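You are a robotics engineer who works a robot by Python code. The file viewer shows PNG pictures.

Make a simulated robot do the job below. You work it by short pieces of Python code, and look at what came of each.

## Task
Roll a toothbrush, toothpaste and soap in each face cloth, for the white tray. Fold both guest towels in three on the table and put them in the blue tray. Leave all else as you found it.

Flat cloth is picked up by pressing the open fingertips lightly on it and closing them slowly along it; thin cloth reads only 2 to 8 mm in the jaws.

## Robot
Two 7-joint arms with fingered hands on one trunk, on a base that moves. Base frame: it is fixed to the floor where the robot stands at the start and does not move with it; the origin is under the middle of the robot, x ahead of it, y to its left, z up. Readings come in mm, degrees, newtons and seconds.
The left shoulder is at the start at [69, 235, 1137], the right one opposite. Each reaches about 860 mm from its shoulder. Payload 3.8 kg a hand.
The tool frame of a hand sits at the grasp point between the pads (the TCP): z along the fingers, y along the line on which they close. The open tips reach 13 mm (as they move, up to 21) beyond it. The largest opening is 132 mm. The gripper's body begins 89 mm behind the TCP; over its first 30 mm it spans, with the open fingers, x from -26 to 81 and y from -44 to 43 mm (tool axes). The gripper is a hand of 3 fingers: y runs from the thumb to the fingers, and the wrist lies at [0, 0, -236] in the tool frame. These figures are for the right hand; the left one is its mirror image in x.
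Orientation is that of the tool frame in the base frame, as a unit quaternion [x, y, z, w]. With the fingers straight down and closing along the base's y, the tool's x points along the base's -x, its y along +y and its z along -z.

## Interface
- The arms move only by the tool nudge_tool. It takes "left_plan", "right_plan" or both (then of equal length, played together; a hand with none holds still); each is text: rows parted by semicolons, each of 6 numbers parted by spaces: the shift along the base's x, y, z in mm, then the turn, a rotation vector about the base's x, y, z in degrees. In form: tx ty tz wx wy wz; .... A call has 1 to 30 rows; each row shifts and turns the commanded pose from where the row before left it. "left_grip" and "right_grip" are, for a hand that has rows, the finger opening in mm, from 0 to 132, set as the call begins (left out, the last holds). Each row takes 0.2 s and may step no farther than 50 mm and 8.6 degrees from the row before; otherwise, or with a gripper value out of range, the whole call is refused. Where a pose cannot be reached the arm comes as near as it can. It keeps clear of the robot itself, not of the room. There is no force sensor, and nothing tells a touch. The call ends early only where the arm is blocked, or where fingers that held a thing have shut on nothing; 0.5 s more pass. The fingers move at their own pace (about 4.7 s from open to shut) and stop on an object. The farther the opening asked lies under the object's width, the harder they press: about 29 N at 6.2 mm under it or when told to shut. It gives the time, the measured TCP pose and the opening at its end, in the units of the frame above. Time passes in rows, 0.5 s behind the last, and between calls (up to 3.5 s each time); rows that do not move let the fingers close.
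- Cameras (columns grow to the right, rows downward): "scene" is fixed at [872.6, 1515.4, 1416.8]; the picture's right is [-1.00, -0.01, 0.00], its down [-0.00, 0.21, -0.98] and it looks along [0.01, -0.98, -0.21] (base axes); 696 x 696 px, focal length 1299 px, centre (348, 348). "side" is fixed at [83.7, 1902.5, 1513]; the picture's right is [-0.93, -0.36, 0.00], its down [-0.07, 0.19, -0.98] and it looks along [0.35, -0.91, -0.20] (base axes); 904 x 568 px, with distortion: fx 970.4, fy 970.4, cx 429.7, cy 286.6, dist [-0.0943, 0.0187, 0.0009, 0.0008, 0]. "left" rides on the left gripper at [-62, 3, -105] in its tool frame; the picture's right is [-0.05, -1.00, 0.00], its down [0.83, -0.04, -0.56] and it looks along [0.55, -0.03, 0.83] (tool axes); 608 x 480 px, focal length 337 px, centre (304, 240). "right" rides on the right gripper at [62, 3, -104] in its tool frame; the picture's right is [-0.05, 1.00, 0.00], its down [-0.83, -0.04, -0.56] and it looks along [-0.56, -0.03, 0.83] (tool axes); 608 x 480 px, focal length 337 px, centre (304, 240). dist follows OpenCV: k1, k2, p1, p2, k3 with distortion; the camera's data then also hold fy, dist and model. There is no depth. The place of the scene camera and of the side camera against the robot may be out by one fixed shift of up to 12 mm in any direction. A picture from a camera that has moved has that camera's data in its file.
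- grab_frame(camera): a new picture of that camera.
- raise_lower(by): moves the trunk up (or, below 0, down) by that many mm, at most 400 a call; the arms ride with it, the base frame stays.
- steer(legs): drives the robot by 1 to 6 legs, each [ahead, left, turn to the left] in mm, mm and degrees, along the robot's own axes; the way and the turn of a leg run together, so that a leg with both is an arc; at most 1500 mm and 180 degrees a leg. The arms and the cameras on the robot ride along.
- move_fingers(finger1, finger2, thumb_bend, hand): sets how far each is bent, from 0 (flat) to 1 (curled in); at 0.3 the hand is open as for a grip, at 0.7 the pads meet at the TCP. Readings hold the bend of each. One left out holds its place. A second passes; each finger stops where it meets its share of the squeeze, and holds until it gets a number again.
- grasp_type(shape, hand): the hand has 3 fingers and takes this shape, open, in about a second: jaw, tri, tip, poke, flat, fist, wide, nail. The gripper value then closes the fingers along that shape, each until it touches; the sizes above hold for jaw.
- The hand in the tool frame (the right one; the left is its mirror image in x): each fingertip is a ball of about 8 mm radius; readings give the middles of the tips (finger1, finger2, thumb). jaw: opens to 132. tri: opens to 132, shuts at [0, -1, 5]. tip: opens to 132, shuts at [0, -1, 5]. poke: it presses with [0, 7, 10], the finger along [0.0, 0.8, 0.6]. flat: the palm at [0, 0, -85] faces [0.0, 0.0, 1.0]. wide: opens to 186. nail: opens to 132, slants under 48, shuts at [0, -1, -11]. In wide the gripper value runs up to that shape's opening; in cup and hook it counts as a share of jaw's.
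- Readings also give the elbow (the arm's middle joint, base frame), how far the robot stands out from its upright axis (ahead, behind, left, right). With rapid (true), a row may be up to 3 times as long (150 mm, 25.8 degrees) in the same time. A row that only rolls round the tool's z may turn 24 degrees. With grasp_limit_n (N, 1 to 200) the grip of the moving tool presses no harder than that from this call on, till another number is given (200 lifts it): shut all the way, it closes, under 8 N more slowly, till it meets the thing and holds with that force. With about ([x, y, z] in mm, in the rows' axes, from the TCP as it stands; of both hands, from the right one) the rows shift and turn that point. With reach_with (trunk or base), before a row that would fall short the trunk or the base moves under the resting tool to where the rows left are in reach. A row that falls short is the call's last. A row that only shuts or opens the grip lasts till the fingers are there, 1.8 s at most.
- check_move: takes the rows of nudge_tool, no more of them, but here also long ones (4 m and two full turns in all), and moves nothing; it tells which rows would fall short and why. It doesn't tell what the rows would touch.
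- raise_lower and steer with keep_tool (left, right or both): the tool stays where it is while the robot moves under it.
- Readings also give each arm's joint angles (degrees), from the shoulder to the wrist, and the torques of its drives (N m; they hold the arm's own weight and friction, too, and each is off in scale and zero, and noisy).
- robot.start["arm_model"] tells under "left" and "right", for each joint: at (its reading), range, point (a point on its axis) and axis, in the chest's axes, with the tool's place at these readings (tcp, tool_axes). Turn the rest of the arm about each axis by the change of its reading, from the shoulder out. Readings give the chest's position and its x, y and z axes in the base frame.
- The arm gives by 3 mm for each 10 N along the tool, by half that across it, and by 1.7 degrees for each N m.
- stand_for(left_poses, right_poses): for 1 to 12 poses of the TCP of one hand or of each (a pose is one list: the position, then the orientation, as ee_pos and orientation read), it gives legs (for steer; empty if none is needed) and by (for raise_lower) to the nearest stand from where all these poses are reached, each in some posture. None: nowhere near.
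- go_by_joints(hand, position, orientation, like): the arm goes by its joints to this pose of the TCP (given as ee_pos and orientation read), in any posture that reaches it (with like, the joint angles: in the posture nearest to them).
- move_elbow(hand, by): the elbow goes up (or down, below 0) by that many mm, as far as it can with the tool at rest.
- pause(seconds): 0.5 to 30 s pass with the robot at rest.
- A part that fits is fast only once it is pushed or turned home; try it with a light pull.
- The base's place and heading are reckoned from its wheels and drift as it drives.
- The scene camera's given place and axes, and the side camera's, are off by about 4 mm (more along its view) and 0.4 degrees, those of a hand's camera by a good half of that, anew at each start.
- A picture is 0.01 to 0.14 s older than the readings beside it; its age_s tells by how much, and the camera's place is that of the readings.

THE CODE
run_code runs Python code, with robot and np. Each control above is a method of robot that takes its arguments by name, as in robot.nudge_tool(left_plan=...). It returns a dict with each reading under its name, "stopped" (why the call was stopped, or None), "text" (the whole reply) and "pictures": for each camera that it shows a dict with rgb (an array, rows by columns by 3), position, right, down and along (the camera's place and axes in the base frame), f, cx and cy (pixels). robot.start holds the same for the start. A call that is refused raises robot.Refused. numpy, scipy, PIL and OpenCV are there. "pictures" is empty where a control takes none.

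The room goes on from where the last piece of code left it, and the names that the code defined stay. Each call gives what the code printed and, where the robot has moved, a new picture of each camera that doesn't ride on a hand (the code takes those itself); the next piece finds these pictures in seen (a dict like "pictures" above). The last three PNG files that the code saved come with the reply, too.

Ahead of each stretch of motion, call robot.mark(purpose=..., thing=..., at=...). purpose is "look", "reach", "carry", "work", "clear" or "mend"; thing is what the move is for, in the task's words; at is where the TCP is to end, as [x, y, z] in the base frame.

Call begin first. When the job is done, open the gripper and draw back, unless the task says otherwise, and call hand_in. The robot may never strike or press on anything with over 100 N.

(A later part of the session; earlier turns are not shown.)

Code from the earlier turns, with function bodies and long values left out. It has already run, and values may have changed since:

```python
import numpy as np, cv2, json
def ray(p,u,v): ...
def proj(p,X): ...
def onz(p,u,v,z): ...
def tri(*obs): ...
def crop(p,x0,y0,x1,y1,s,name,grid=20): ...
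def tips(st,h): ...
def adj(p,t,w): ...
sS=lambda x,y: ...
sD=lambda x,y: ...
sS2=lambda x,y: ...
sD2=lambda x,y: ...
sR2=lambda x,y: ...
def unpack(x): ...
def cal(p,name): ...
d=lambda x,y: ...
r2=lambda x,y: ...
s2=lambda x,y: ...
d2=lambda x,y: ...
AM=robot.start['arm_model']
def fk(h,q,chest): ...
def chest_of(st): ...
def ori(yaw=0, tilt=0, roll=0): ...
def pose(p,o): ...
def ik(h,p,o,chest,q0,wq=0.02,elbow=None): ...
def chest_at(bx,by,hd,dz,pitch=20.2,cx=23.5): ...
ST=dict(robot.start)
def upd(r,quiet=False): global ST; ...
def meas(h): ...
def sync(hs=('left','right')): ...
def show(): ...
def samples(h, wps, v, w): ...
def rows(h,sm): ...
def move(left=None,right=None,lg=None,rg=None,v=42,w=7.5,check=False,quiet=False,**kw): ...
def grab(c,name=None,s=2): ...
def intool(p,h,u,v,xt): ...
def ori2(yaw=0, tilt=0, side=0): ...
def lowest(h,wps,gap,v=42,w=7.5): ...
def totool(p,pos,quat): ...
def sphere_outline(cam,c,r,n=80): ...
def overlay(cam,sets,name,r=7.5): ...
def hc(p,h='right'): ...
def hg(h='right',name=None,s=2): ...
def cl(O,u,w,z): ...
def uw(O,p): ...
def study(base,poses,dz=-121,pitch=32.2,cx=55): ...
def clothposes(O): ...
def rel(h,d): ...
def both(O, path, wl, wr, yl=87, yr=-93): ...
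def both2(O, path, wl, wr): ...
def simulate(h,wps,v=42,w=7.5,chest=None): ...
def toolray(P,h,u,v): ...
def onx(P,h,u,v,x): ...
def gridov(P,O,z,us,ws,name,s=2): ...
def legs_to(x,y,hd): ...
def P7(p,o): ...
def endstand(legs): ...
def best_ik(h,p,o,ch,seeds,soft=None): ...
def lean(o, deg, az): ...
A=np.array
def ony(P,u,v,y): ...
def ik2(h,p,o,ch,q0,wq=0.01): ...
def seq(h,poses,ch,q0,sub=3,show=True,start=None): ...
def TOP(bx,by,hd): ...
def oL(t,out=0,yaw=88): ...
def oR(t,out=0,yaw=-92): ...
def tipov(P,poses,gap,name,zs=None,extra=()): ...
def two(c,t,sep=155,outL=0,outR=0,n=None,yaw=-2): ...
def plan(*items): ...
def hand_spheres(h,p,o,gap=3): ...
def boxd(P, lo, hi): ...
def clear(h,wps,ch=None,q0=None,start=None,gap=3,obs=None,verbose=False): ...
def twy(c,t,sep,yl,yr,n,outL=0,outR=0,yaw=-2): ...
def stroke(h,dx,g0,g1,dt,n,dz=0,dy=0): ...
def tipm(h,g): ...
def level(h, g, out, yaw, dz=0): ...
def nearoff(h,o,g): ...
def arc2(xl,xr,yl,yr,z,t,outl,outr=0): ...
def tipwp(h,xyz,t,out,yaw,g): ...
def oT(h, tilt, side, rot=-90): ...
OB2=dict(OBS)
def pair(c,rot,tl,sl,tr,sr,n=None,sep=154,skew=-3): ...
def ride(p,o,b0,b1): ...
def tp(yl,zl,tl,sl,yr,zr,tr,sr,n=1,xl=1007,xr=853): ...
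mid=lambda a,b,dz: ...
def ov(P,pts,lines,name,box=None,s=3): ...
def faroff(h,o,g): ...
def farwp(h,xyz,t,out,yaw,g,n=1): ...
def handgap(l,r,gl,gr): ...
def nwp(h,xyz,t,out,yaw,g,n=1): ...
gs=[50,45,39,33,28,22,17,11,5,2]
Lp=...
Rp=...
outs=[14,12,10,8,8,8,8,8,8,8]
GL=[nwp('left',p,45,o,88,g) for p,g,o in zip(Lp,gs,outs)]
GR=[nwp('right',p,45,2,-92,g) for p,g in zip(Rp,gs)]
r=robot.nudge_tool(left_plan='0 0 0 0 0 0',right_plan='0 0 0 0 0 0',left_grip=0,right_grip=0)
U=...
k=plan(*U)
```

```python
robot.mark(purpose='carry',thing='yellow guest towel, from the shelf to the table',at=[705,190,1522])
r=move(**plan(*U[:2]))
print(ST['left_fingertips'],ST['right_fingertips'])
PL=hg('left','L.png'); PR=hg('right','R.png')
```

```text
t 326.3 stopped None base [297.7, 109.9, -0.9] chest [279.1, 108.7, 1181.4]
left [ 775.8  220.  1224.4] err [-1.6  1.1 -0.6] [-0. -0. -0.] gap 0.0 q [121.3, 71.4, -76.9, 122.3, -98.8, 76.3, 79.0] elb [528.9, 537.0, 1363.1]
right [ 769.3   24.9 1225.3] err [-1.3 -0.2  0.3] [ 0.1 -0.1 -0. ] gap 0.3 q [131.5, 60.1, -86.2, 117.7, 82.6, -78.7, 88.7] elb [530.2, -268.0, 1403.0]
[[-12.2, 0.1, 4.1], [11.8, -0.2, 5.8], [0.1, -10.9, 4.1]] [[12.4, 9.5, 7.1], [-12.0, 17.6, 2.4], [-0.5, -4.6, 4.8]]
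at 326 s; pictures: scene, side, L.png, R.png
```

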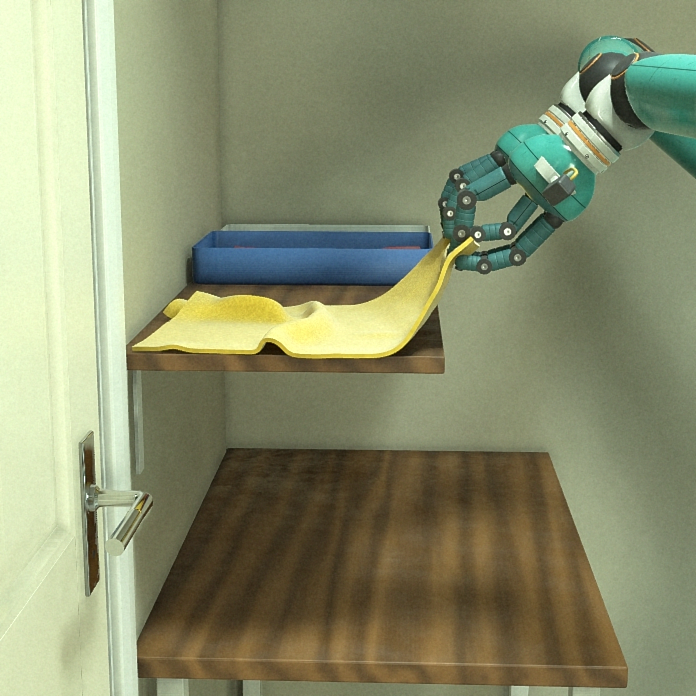

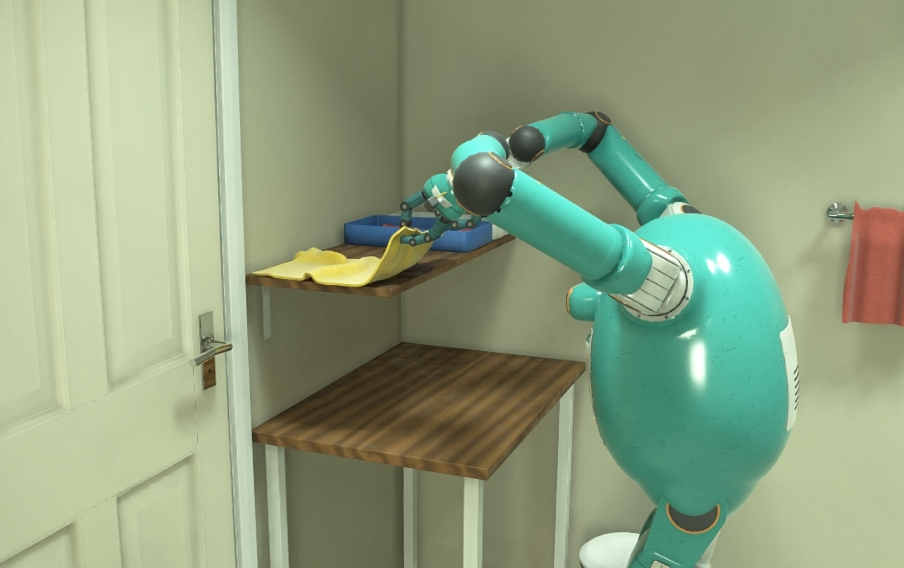

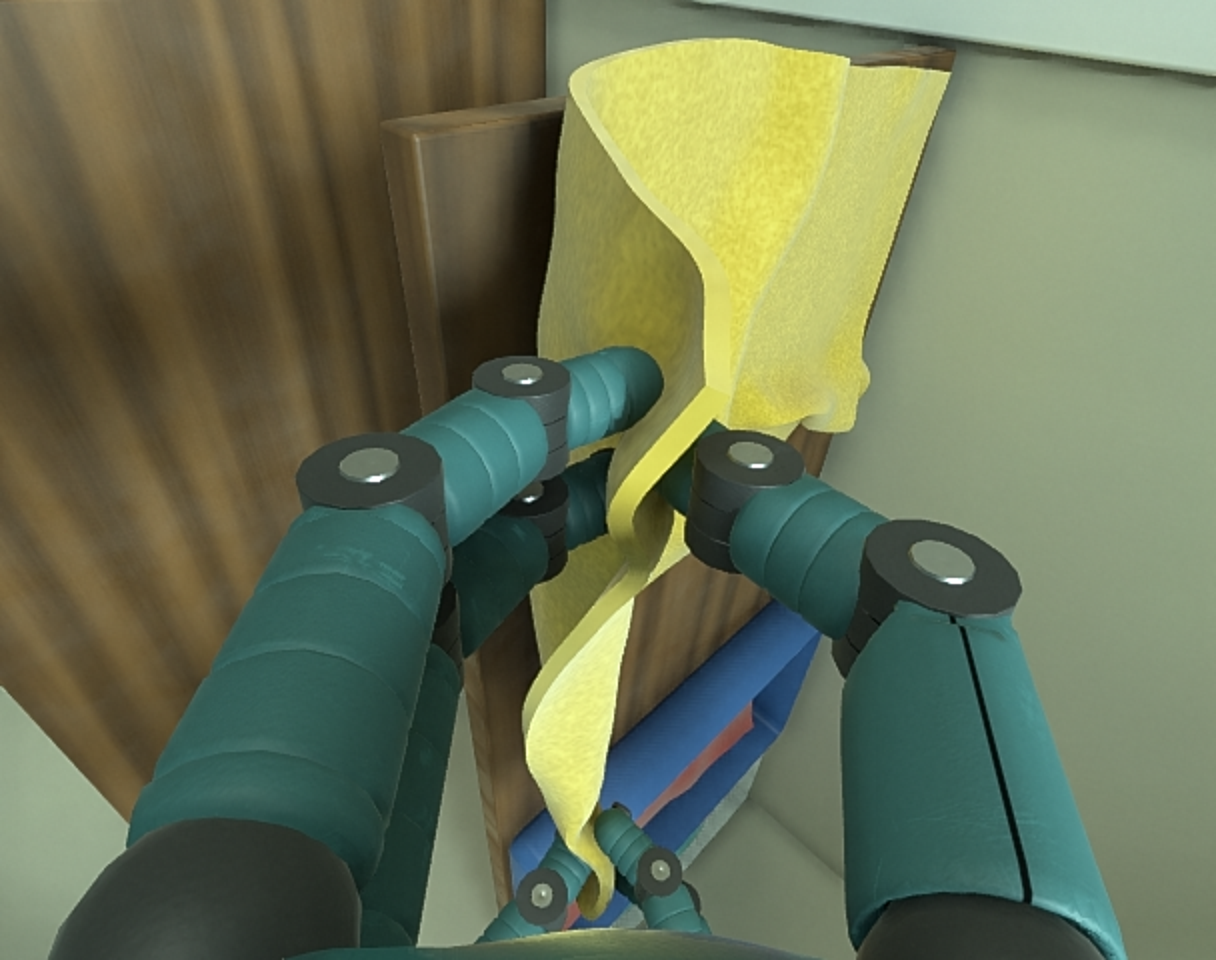

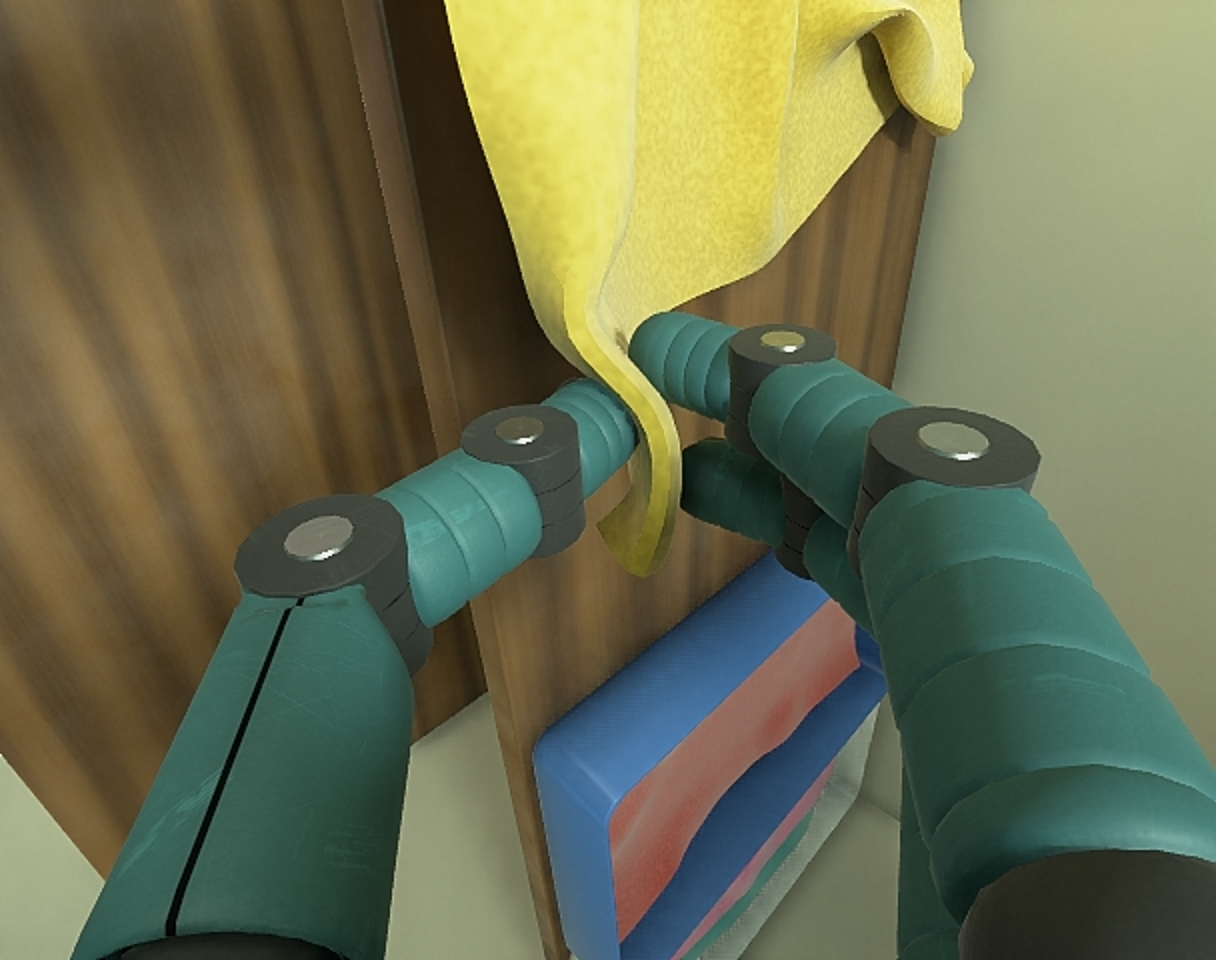

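```python
U2=[two((758,115,1335),48,198,4,2,3),two((733,103,1440),52,199,4,2,3),two((702,92,1522),55,199,4,2,4)]
r=move(**plan(*U2))
print(ST['left_fingertips'],ST['right_fingertips'])
PL=hg('left','L.png'); PR=hg('right','R.png')
```

```text
t 329.0 stopped None base [297.7, 109.9, -0.9] chest [279.8, 108.6, 1180.8]
left [ 704.2  192.1 1521.2] err [-1.3  0.7 -0.8] [ 0.2  0.2 -0. ] gap 0.0 q [150.6, 58.0, -67.9, 84.3, -86.4, 100.2, 59.2] elb [478.0, 449.1, 1473.1]
right [ 697.3   -7.8 1521.7] err [-1.2 -0.4 -0.3] [0.1 0.1 0.2] gap 0.2 q [156.1, 59.9, -76.5, 84.9, 96.8, -98.5, 59.7] elb [442.0, -244.8, 1482.9]
[[-12.2, 0.1, 4.1], [11.8, -0.2, 5.8], [0.1, -10.9, 4.1]] [[12.2, 10.4, 8.5], [-11.2, 17.6, 2.4], [0.3, -4.3, 3.8]]
at 331 s; pictures: scene, side, L.png, R.png
```

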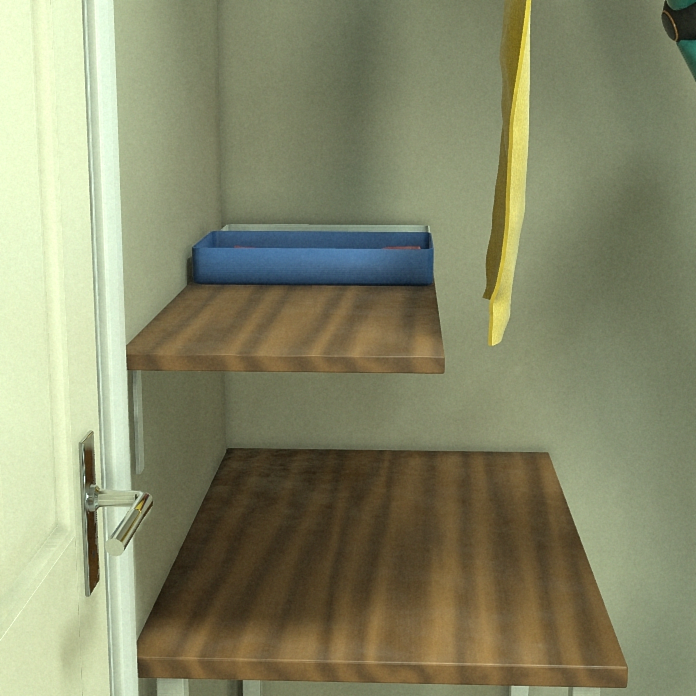

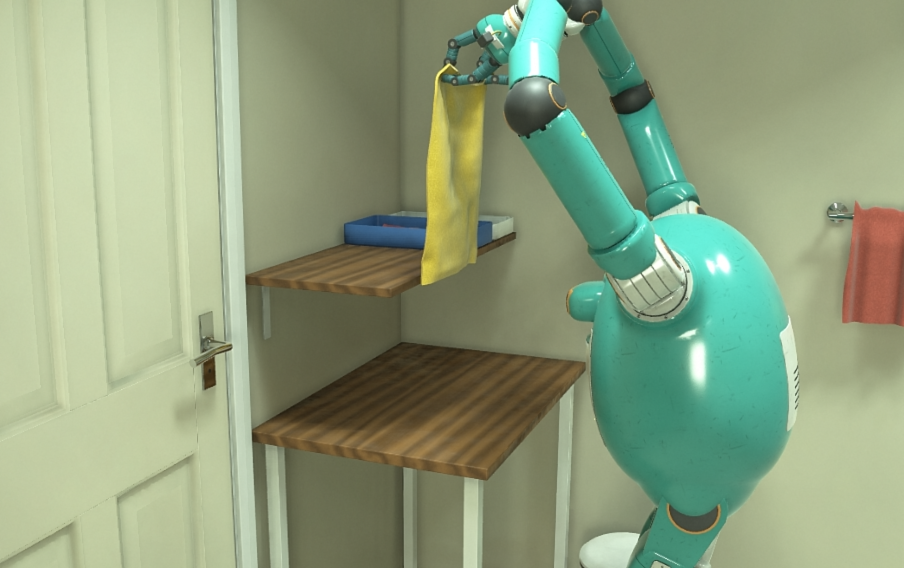

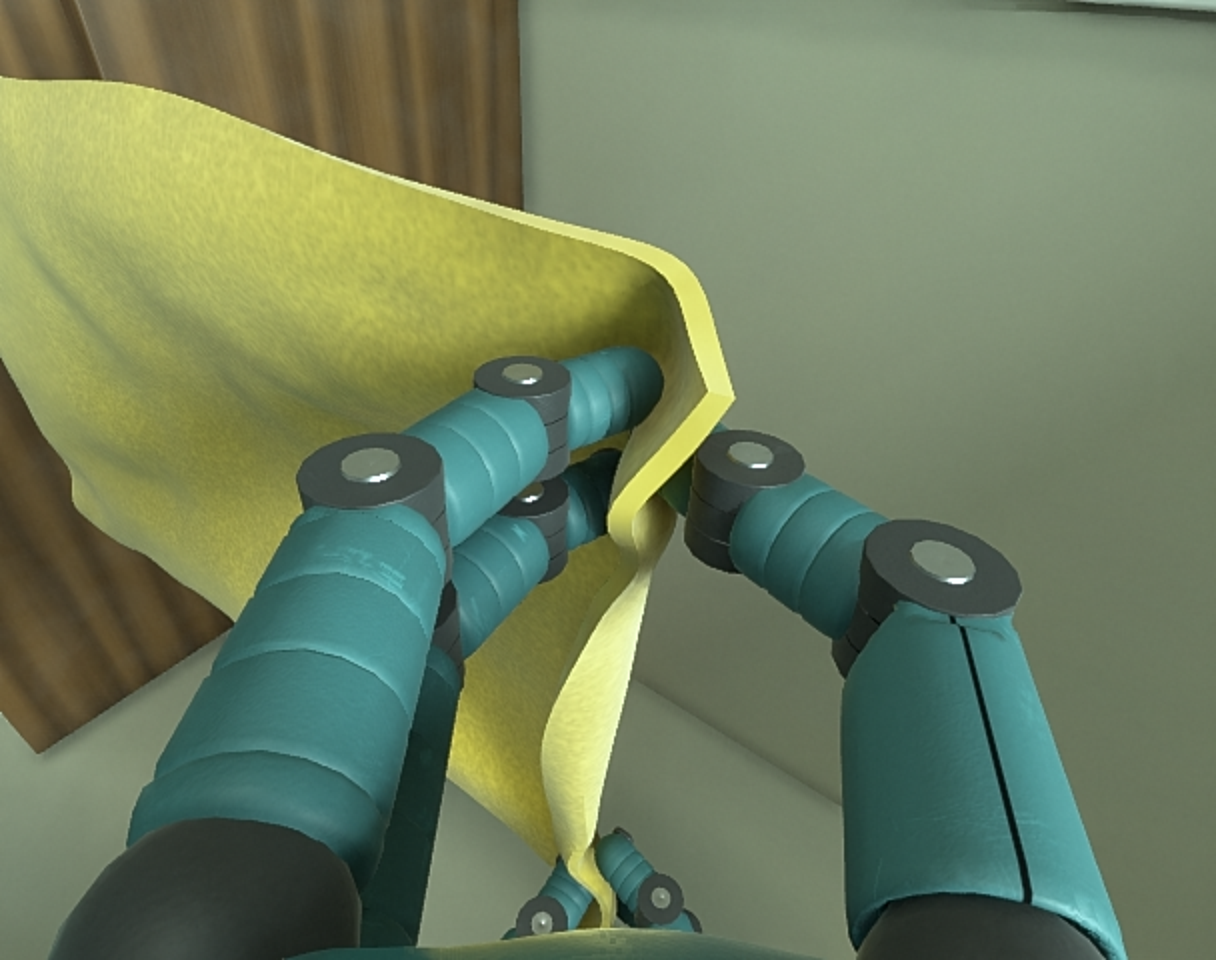

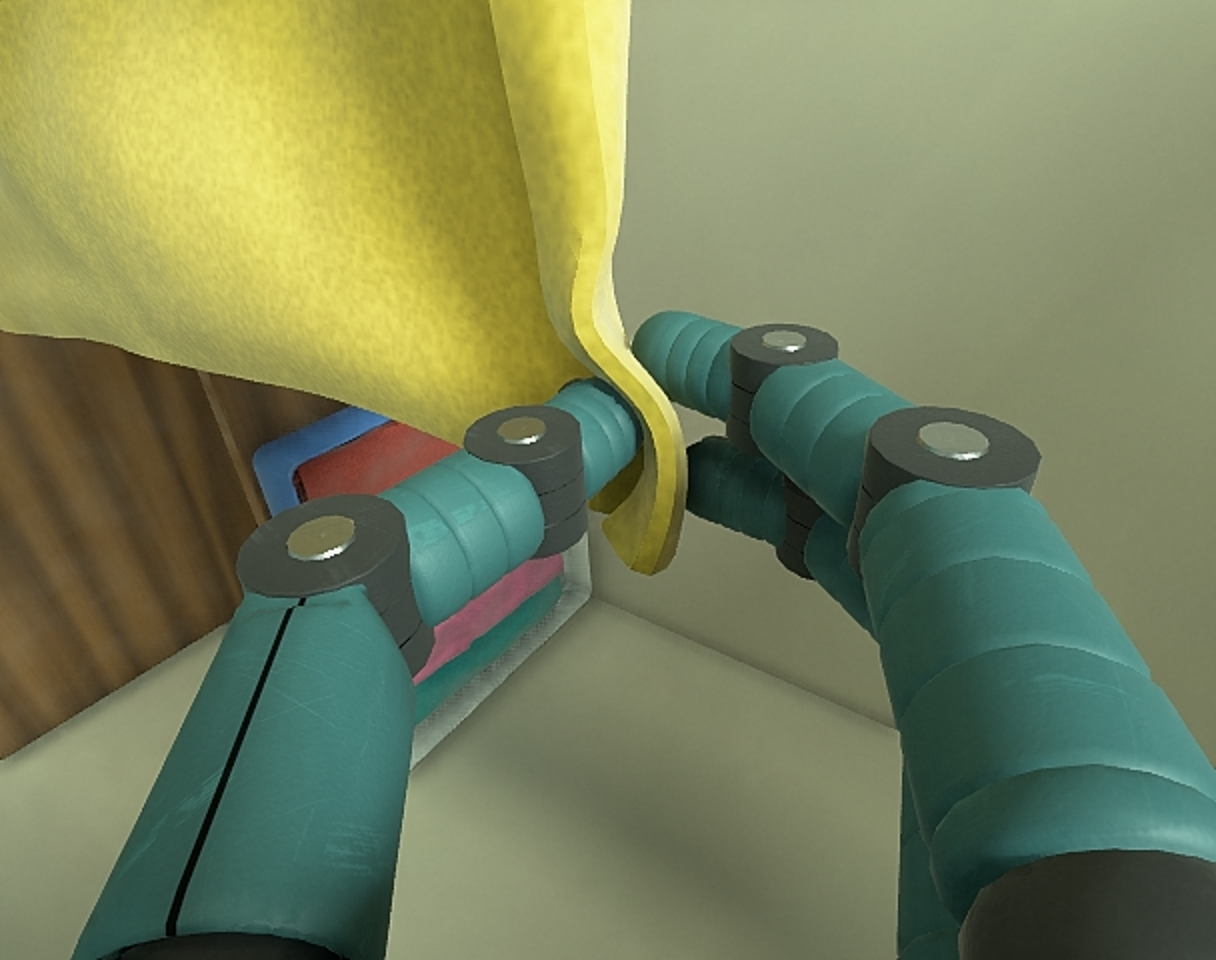

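```python
SC=cal(grab('scene'),'scene'); SD=cal(grab('side'),'side')
crop(SC,460,260,560,360,9,'a.png',10); crop(SD,400,40,520,300,4,'b.png',10)
```

```text
at 334 s; pictures: a.png, b.png
```

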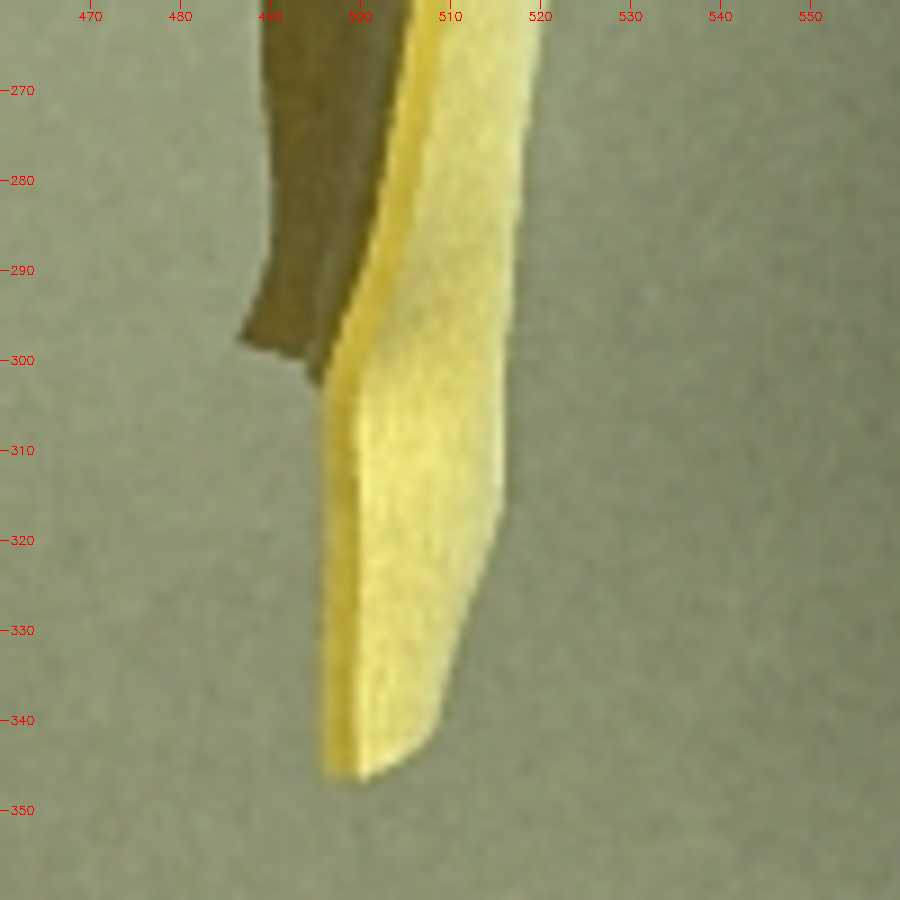

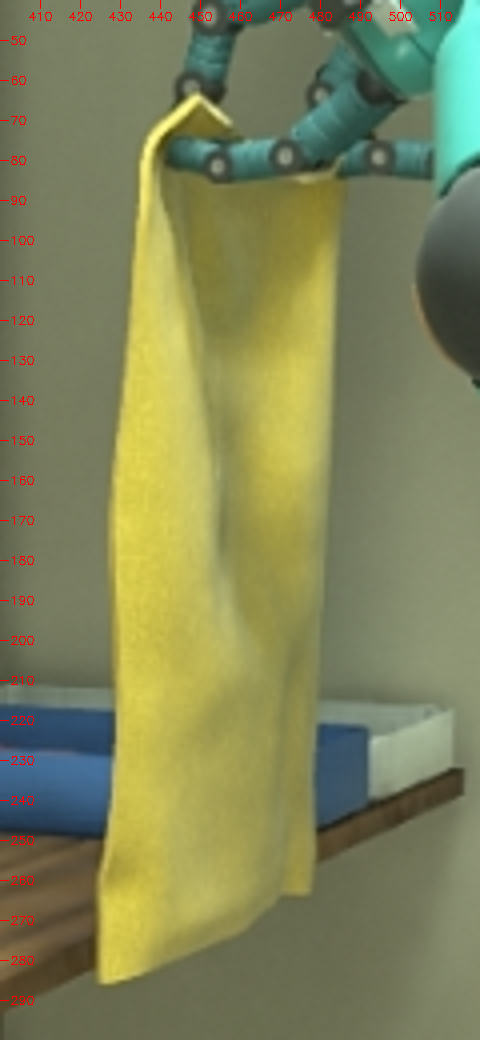

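```python
print('BL',tri((SC,498,346),(SD,425.5,285.5)),'BR',tri((SC,487,297.5),(SD,477.5,263)))
print('top-left corner',np.round(ony(SD,449.5,64,212)))
LY=[two((668,88,1430),46,199,4,2,3),two((612,82,1310),30,199,4,2,4),two((570,80,1215),16,199,4,2,3),two((566,80,1172),14,199,4,2,2),
    two((600,79,1155),14,199,4,2,2),two((660,77,1118),17,199,5,2,2),two((740,74,1047),26,199,8,2,3),two((795,72,1000),38,199,13,2,2),two((860,70,955),48,199,19,2,2),two((915,68,915),53,199,22,2,2)]
k=plan(*LY)
ql=clear('left',k['left'],obs={a:b for a,b in OB2.items() if a!='yel'}); qr=clear('right',k['right'],obs={a:b for a,b in OB2.items() if a!='yel'})
OB3={a:b for a,b in OB2.items() if a!='yel'}
```

```text
BL (array([ 741.9,  219.5, 1133.3]), [array([-0.,  0.]), array([ 0.1, -0.1])]) BR (array([ 728.2,  -57.2, 1133.2]), [array([0. , 1.9]), array([ 0.1, -1.2])])
top-left corner [ 698.  212. 1544.]
  l [ 671.  187. 1430.] step 33/3.0 e 0.0 m 18 [150.  63. -72. 101. -76.  97.  71.] el [ 473.  477. 1462.] {}
  l [ 615.  181. 1310.] step 33/4.0 e 0.0 m 22 [144.  66. -72. 117. -63.  93.  85.] el [ 487.  493. 1443.] {}
  l [ 573.  179. 1215.] step 35/4.7 e 0.0 m 17 [137.  66. -74. 127. -56.  86.  92.] el [ 509.  497. 1423.] {}
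  l [ 569.  179. 1172.] step 22/1.0 e 0.0 m 12 [132.  65. -74. 132. -60.  82.  96.] el [ 528.  497. 1405.] {}
  l [ 603.  178. 1155.] step 19/0.0 e 0.0 m 14 [127.  64. -75. 130. -66.  82.  93.] el [ 544.  496. 1387.] {}
  l [ 663.  176. 1118.] step 35/1.6 e 0.0 m 18 [121.  62. -80. 126. -77.  78.  89.] el [ 564.  496. 1360.] {}
  l [ 743.  173. 1047.] step 36/3.2 e 0.0 m 20 [ 110.   60.  -87.  124. -101.   68.   89.] el [ 588.  499. 1312.] {'shelf': 25}
  l [ 798.  171. 1000.] step 36/6.6 e 0.0 m 21 [ 100.   59.  -90.  123. -127.   59.   95.] el [ 597.  511. 1262.] {'shelf': 19}
  l [863. 169. 955.] step 40/5.9 e 0.0 m 15 [  86.   57.  -87.  113. -149.   48.   94.] el [ 600.  519. 1194.] {'shelf': 24}
  l [918. 167. 915.] step 34/3.0 e 0.0 m 11 [  62.   47.  -61.   98. -153.   43.   68.] el [ 579.  509. 1069.] {'shelf': 45}
  r [ 665.  -11. 1430.] step 33/3.0 e 0.0 m 17 [153.  66. -77. 102. 106. -98.  71.] el [ 443. -278. 1464.] {}
  r [ 609.  -17. 1310.] step 33/4.0 e 0.0 m 21 [148.  72. -77. 119. 119. -94.  82.] el [ 446. -308. 1442.] {}
  r [ 567.  -19. 1215.] step 35/4.7 e 0.0 m 14 [141.  74. -79. 130. 126. -87.  88.] el [ 462. -321. 1420.] {}
  r [ 563.  -19. 1172.] step 22/1.0 e 0.0 m 8 [133.  73. -75. 136. 122. -85.  93.] el [ 484. -324. 1399.] {}
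  r [ 597.  -20. 1155.] step 19/0.0 e 0.0 m 11 [124.  71. -73. 133. 115. -87.  91.] el [ 509. -324. 1374.] {}
  r [ 657.  -22. 1118.] step 35/1.5 e 0.0 m 15 [117.  69. -76. 129. 103. -84.  87.] el [ 532. -322. 1346.] {}
  r [ 737.  -25. 1047.] step 36/3.0 e 0.0 m 18 [107.  64. -84. 126.  79. -76.  88.] el [ 560. -317. 1303.] {'shelf': 29}
  r [ 792.  -27. 1000.] step 36/6.0 e 0.0 m 20 [100.  61. -89. 124.  55. -72.  95.] el [ 577. -311. 1263.] {'shelf': 22}
  r [857. -29. 955.] step 40/5.0 e 0.0 m 29 [ 92.  55. -92. 115.  35. -67.  99.] el [ 593. -298. 1217.] {'shelf': 22}
  r [912. -31. 915.] step 34/2.5 e 0.0 m 42 [ 87.  49. -94. 102.  25. -60. 100.] el [ 604. -279. 1180.] {'shelf': 45}
at 334 s; pictures: none, as the robot has not moved
```

```python
robot.mark(purpose='carry',thing='yellow guest towel, onto the table',at=[569,179,1172])
LY1=[two((672,88,1435),46,199,4,2,3),two((612,82,1315),30,199,4,2,5),two((572,80,1220),15,199,4,2,4),two((564,80,1172),11,199,4,2,3)]
r=move(**plan(*LY1))
print(ST['left_fingertips'],ST['right_fingertips'])
PL=hg('left','L.png'); PR=hg('right','R.png')
```

```text
t 337.2 stopped None base [297.7, 109.9, -0.9] chest [278.5, 108.9, 1181.8]
left [ 566.4  180.1 1171.6] err [-1.1  0.7 -0.4] [-0.  -0.1 -0.1] gap 0.0 q [127.9, 63.9, -70.4, 130.9, -58.7, 84.8, 95.6] elb [538.0, 496.9, 1394.1]
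right [ 558.6  -19.3 1171.6] err [-1.9  0.1 -0.4] [-0.2 -0.4 -0.1] gap 0.0 q [135.1, 72.8, -79.5, 134.5, 124.6, -83.5, 90.2] elb [478.1, -322.0, 1406.2]
[[-12.2, 0.1, 4.1], [11.8, -0.2, 5.8], [0.1, -10.9, 4.1]] [[12.1, 8.0, 7.7], [-11.5, 16.0, 0.0], [0.3, -5.5, 4.8]]
at 339 s; pictures: scene, side, L.png, R.png
```

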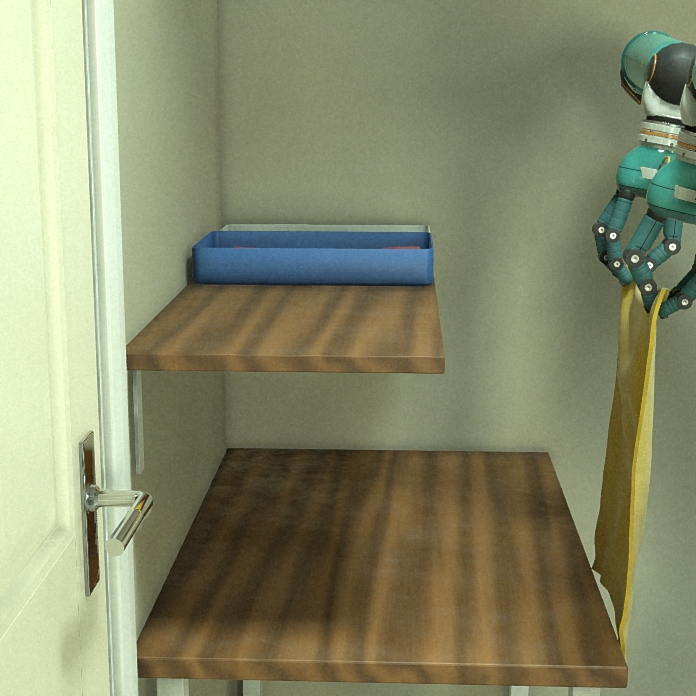

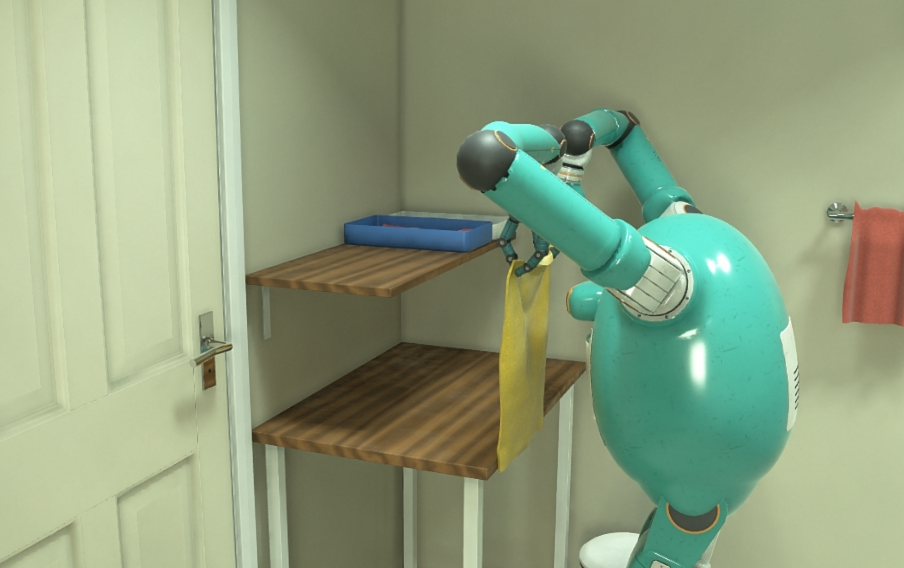

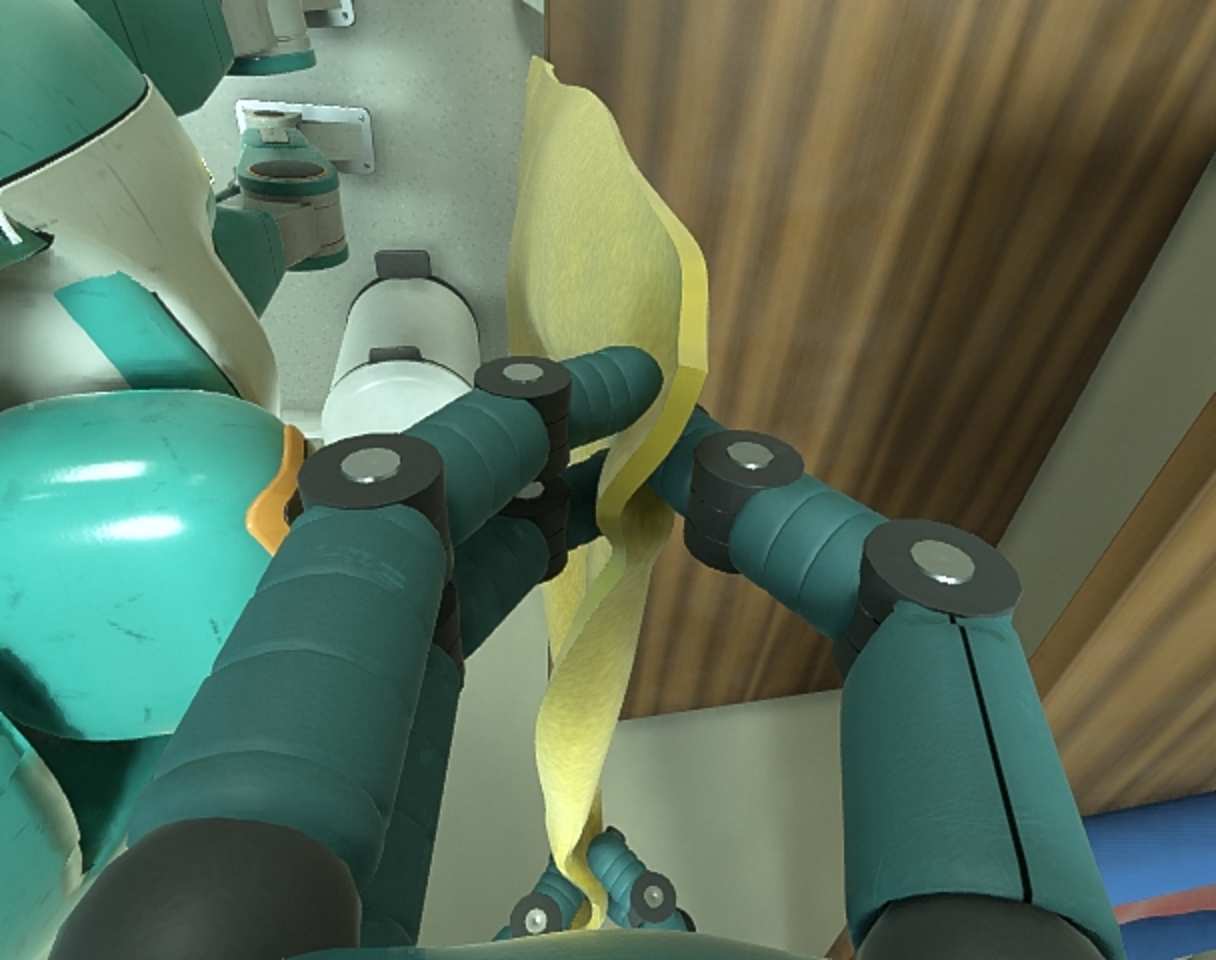

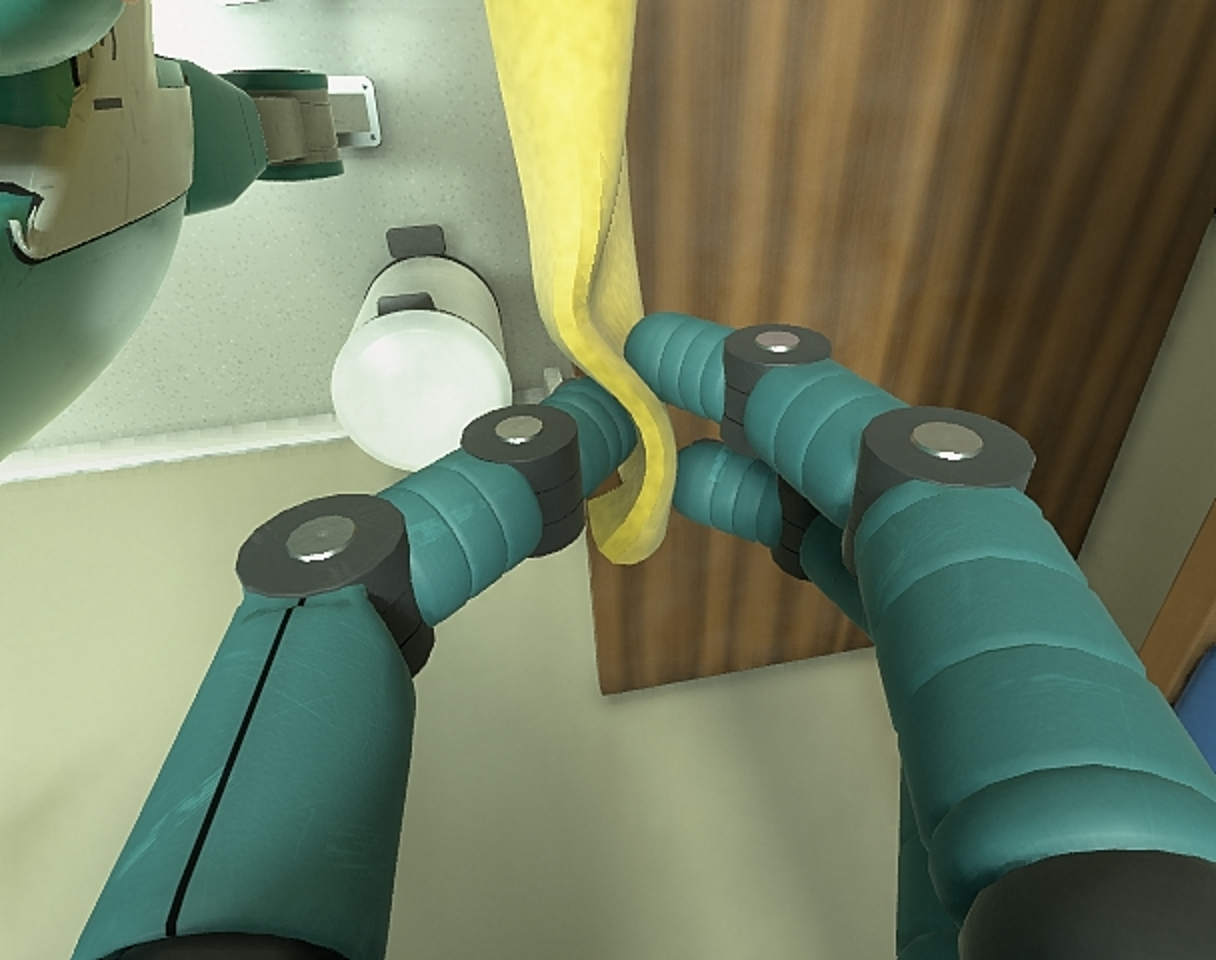

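```python
LY2=[two((604,79,1157),12,199,4,2,2),two((664,77,1120),17,199,5,2,2),two((740,74,1049),26,199,8,2,3),two((795,72,1000),38,199,13,2,2),two((855,70,958),47,199,17,2,2),two((900,68,926),52,199,19,2,2)]
k=plan(*LY2); clear('left',k['left'],obs=OB3); clear('right',k['right'],obs=OB3)
robot.mark(purpose='carry',thing='yellow guest towel, lay it on the table',at=[903,167,926])
r=move(**k)
print(ST['left_fingertips'],ST['right_fingertips'])
PL=hg('left','L.png'); PR=hg('right','R.png')
```

```text
l [ 607.  178. 1157.] step 21/0.5 e 0.0 m 17 [124.  63. -73. 127. -65.  84.  91.] el [ 551.  496. 1379.] {}
  l [ 667.  176. 1120.] step 35/2.6 e 0.0 m 19 [118.  62. -78. 125. -78.  80.  88.] el [ 567.  497. 1354.] {}
  l [ 743.  173. 1049.] step 35/3.2 e 0.0 m 21 [ 108.   60.  -85.  123. -101.   69.   89.] el [ 588.  501. 1306.] {'shelf': 25}
  l [ 798.  171. 1000.] step 37/6.6 e 0.0 m 22 [  98.   59.  -88.  122. -127.   60.   94.] el [ 596.  513. 1255.] {'shelf': 18}
  l [858. 169. 958.] step 37/5.0 e 0.0 m 18 [  88.   56.  -89.  113. -146.   50.   95.] el [ 602.  513. 1204.] {'shelf': 23}
  l [903. 167. 926.] step 28/2.7 e 0.0 m 10 [  68.   49.  -68.  102. -154.   48.   77.] el [ 588.  512. 1101.] {'shelf': 44}
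  r [ 601.  -20. 1157.] step 21/0.5 e 0.0 m 13 [130.  71. -81. 131. 118. -83.  87.] el [ 496. -321. 1390.] {}
  r [ 661.  -22. 1120.] step 35/2.5 e 0.0 m 16 [124.  69. -85. 128. 104. -79.  85.] el [ 518. -317. 1370.] {}
  r [ 737.  -25. 1049.] step 35/3.0 e 0.0 m 18 [114.  64. -92. 126.  81. -70.  89.] el [ 551. -309. 1331.] {'shelf': 28}
  r [ 792.  -27. 1000.] step 37/6.0 e 0.0 m 20 [106.  60. -97. 124.  56. -67.  98.] el [ 574. -302. 1290.] {'shelf': 21}
  r [852. -29. 958.] step 37/4.5 e 0.0 m 29 [  98.   55. -100.  115.   38.  -64.  103.] el [ 593. -289. 1246.] {'shelf': 21}
  r [897. -31. 926.] step 28/2.5 e 0.0 m 39 [  93.   50. -101.  105.   28.  -60.  105.] el [ 605. -275. 1212.] {'shelf': 44}
t 341.7 stopped None base [297.7, 109.9, -0.9] chest [278.4, 108.8, 1181.8]
left [901.7 168.2 925.3] err [-1.8  0.8 -0.7] [-0.   0.3  0.3] gap 0.0 q [83.4, 51.9, -90.0, 102.8, -157.6, 42.1, 97.3] elb [609.0, 502.0, 1172.0]
right [895.5 -31.3 924.9] err [-1.   0.1 -1.1] [-0.1  0.1  0.1] gap 0.0 q [95.6, 49.6, -104.1, 105.3, 27.9, -58.8, 107.8] elb [607.0, -269.9, 1221.9]
[[-12.2, 0.1, 4.1], [11.8, -0.2, 5.8], [0.5, -9.7, 3.5]] [[12.2, 10.2, 8.2], [-12.8, 18.7, 3.3], [0.0, -2.6, 5.0]]
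at 342 s; pictures: scene, side, L.png, R.png
```

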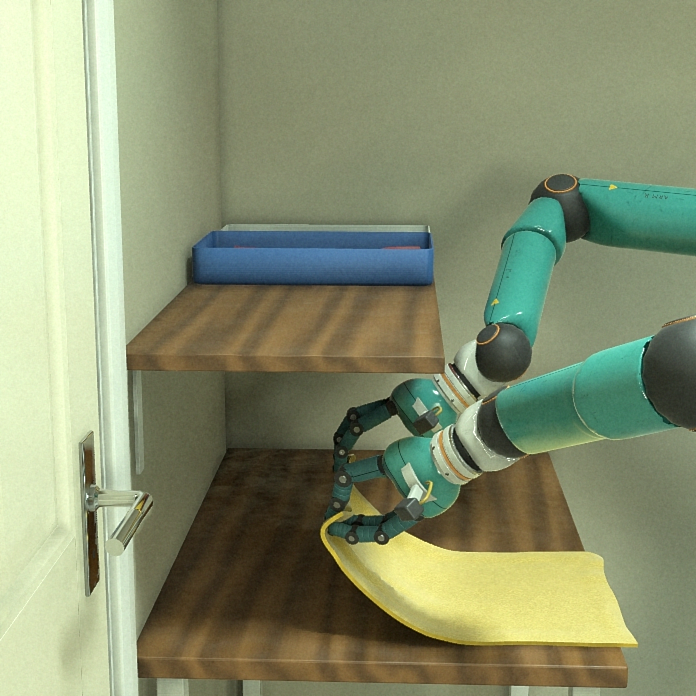

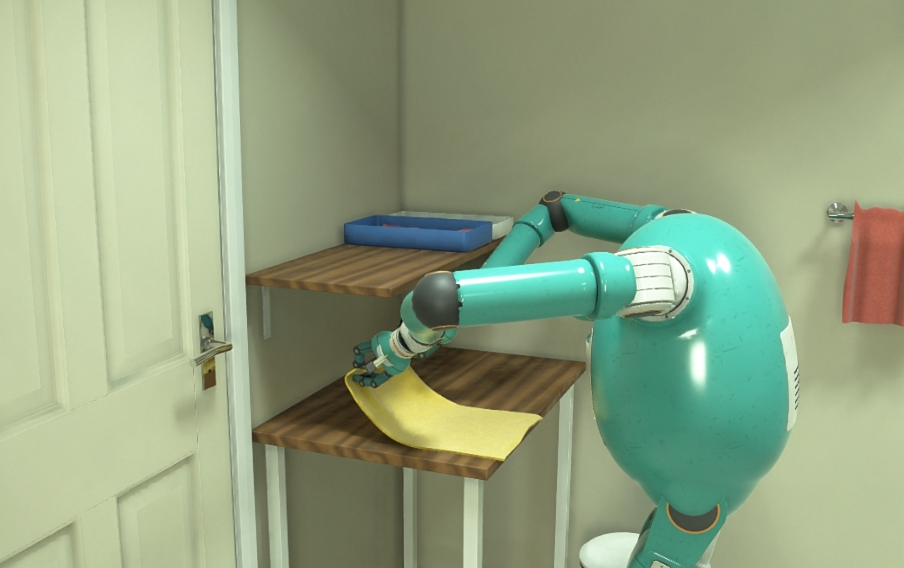

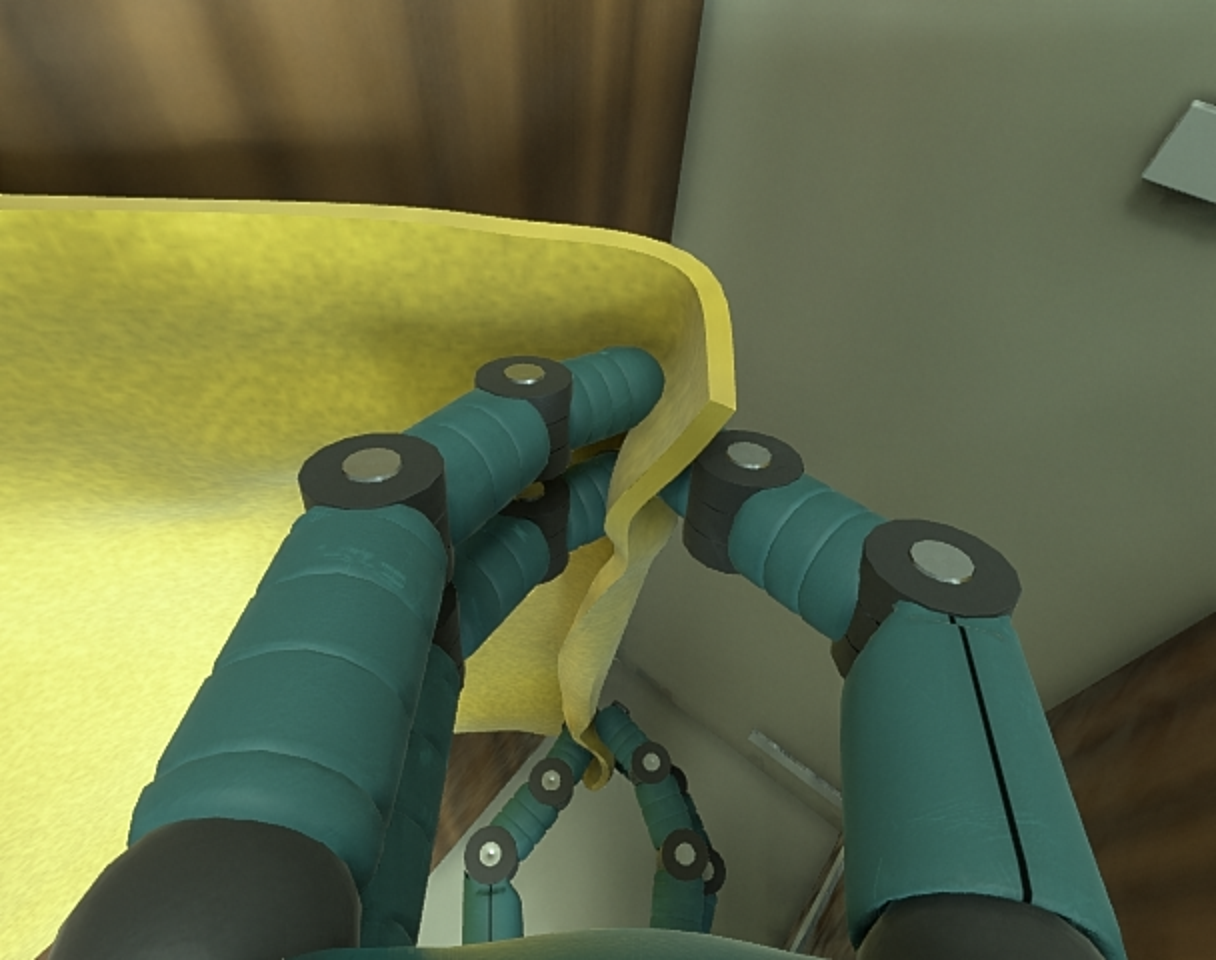

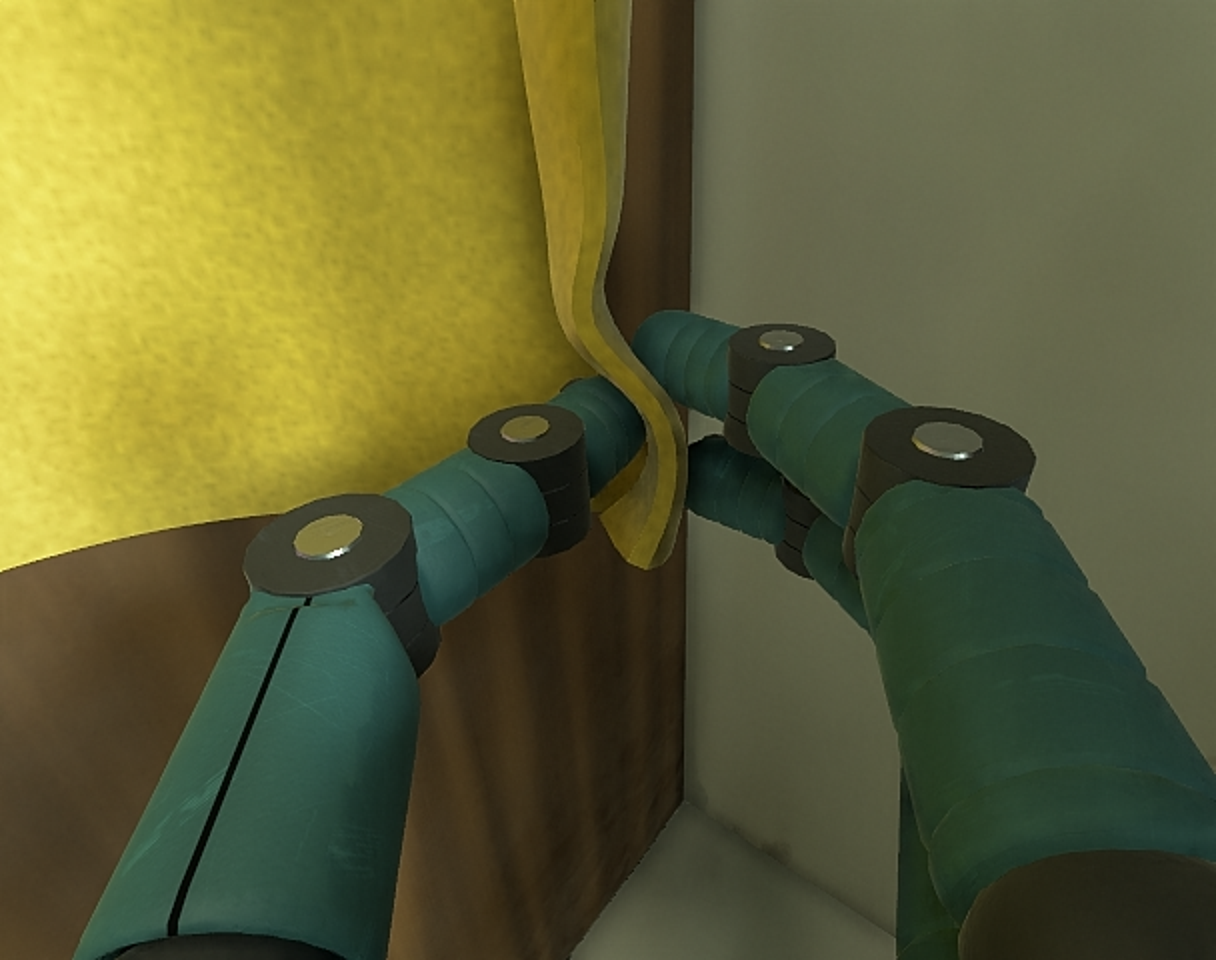

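```python
SC=cal(seen['scene'],'scene'); SD=cal(seen['side'],'side')
crop(SC,300,480,660,680,4,'a.png',20); crop(SD,330,340,560,480,5,'b.png',20)
print(AM['left']['range'])
```

```text
[[-66.0, 170.0], [-23.0, 147.0], [-147.0, 147.0], [2.0, 144.0], [-164.0, 164.0], [-115.0, 115.0], [-172.0, 172.0]]
at 342 s; pictures: a.png, b.png
```

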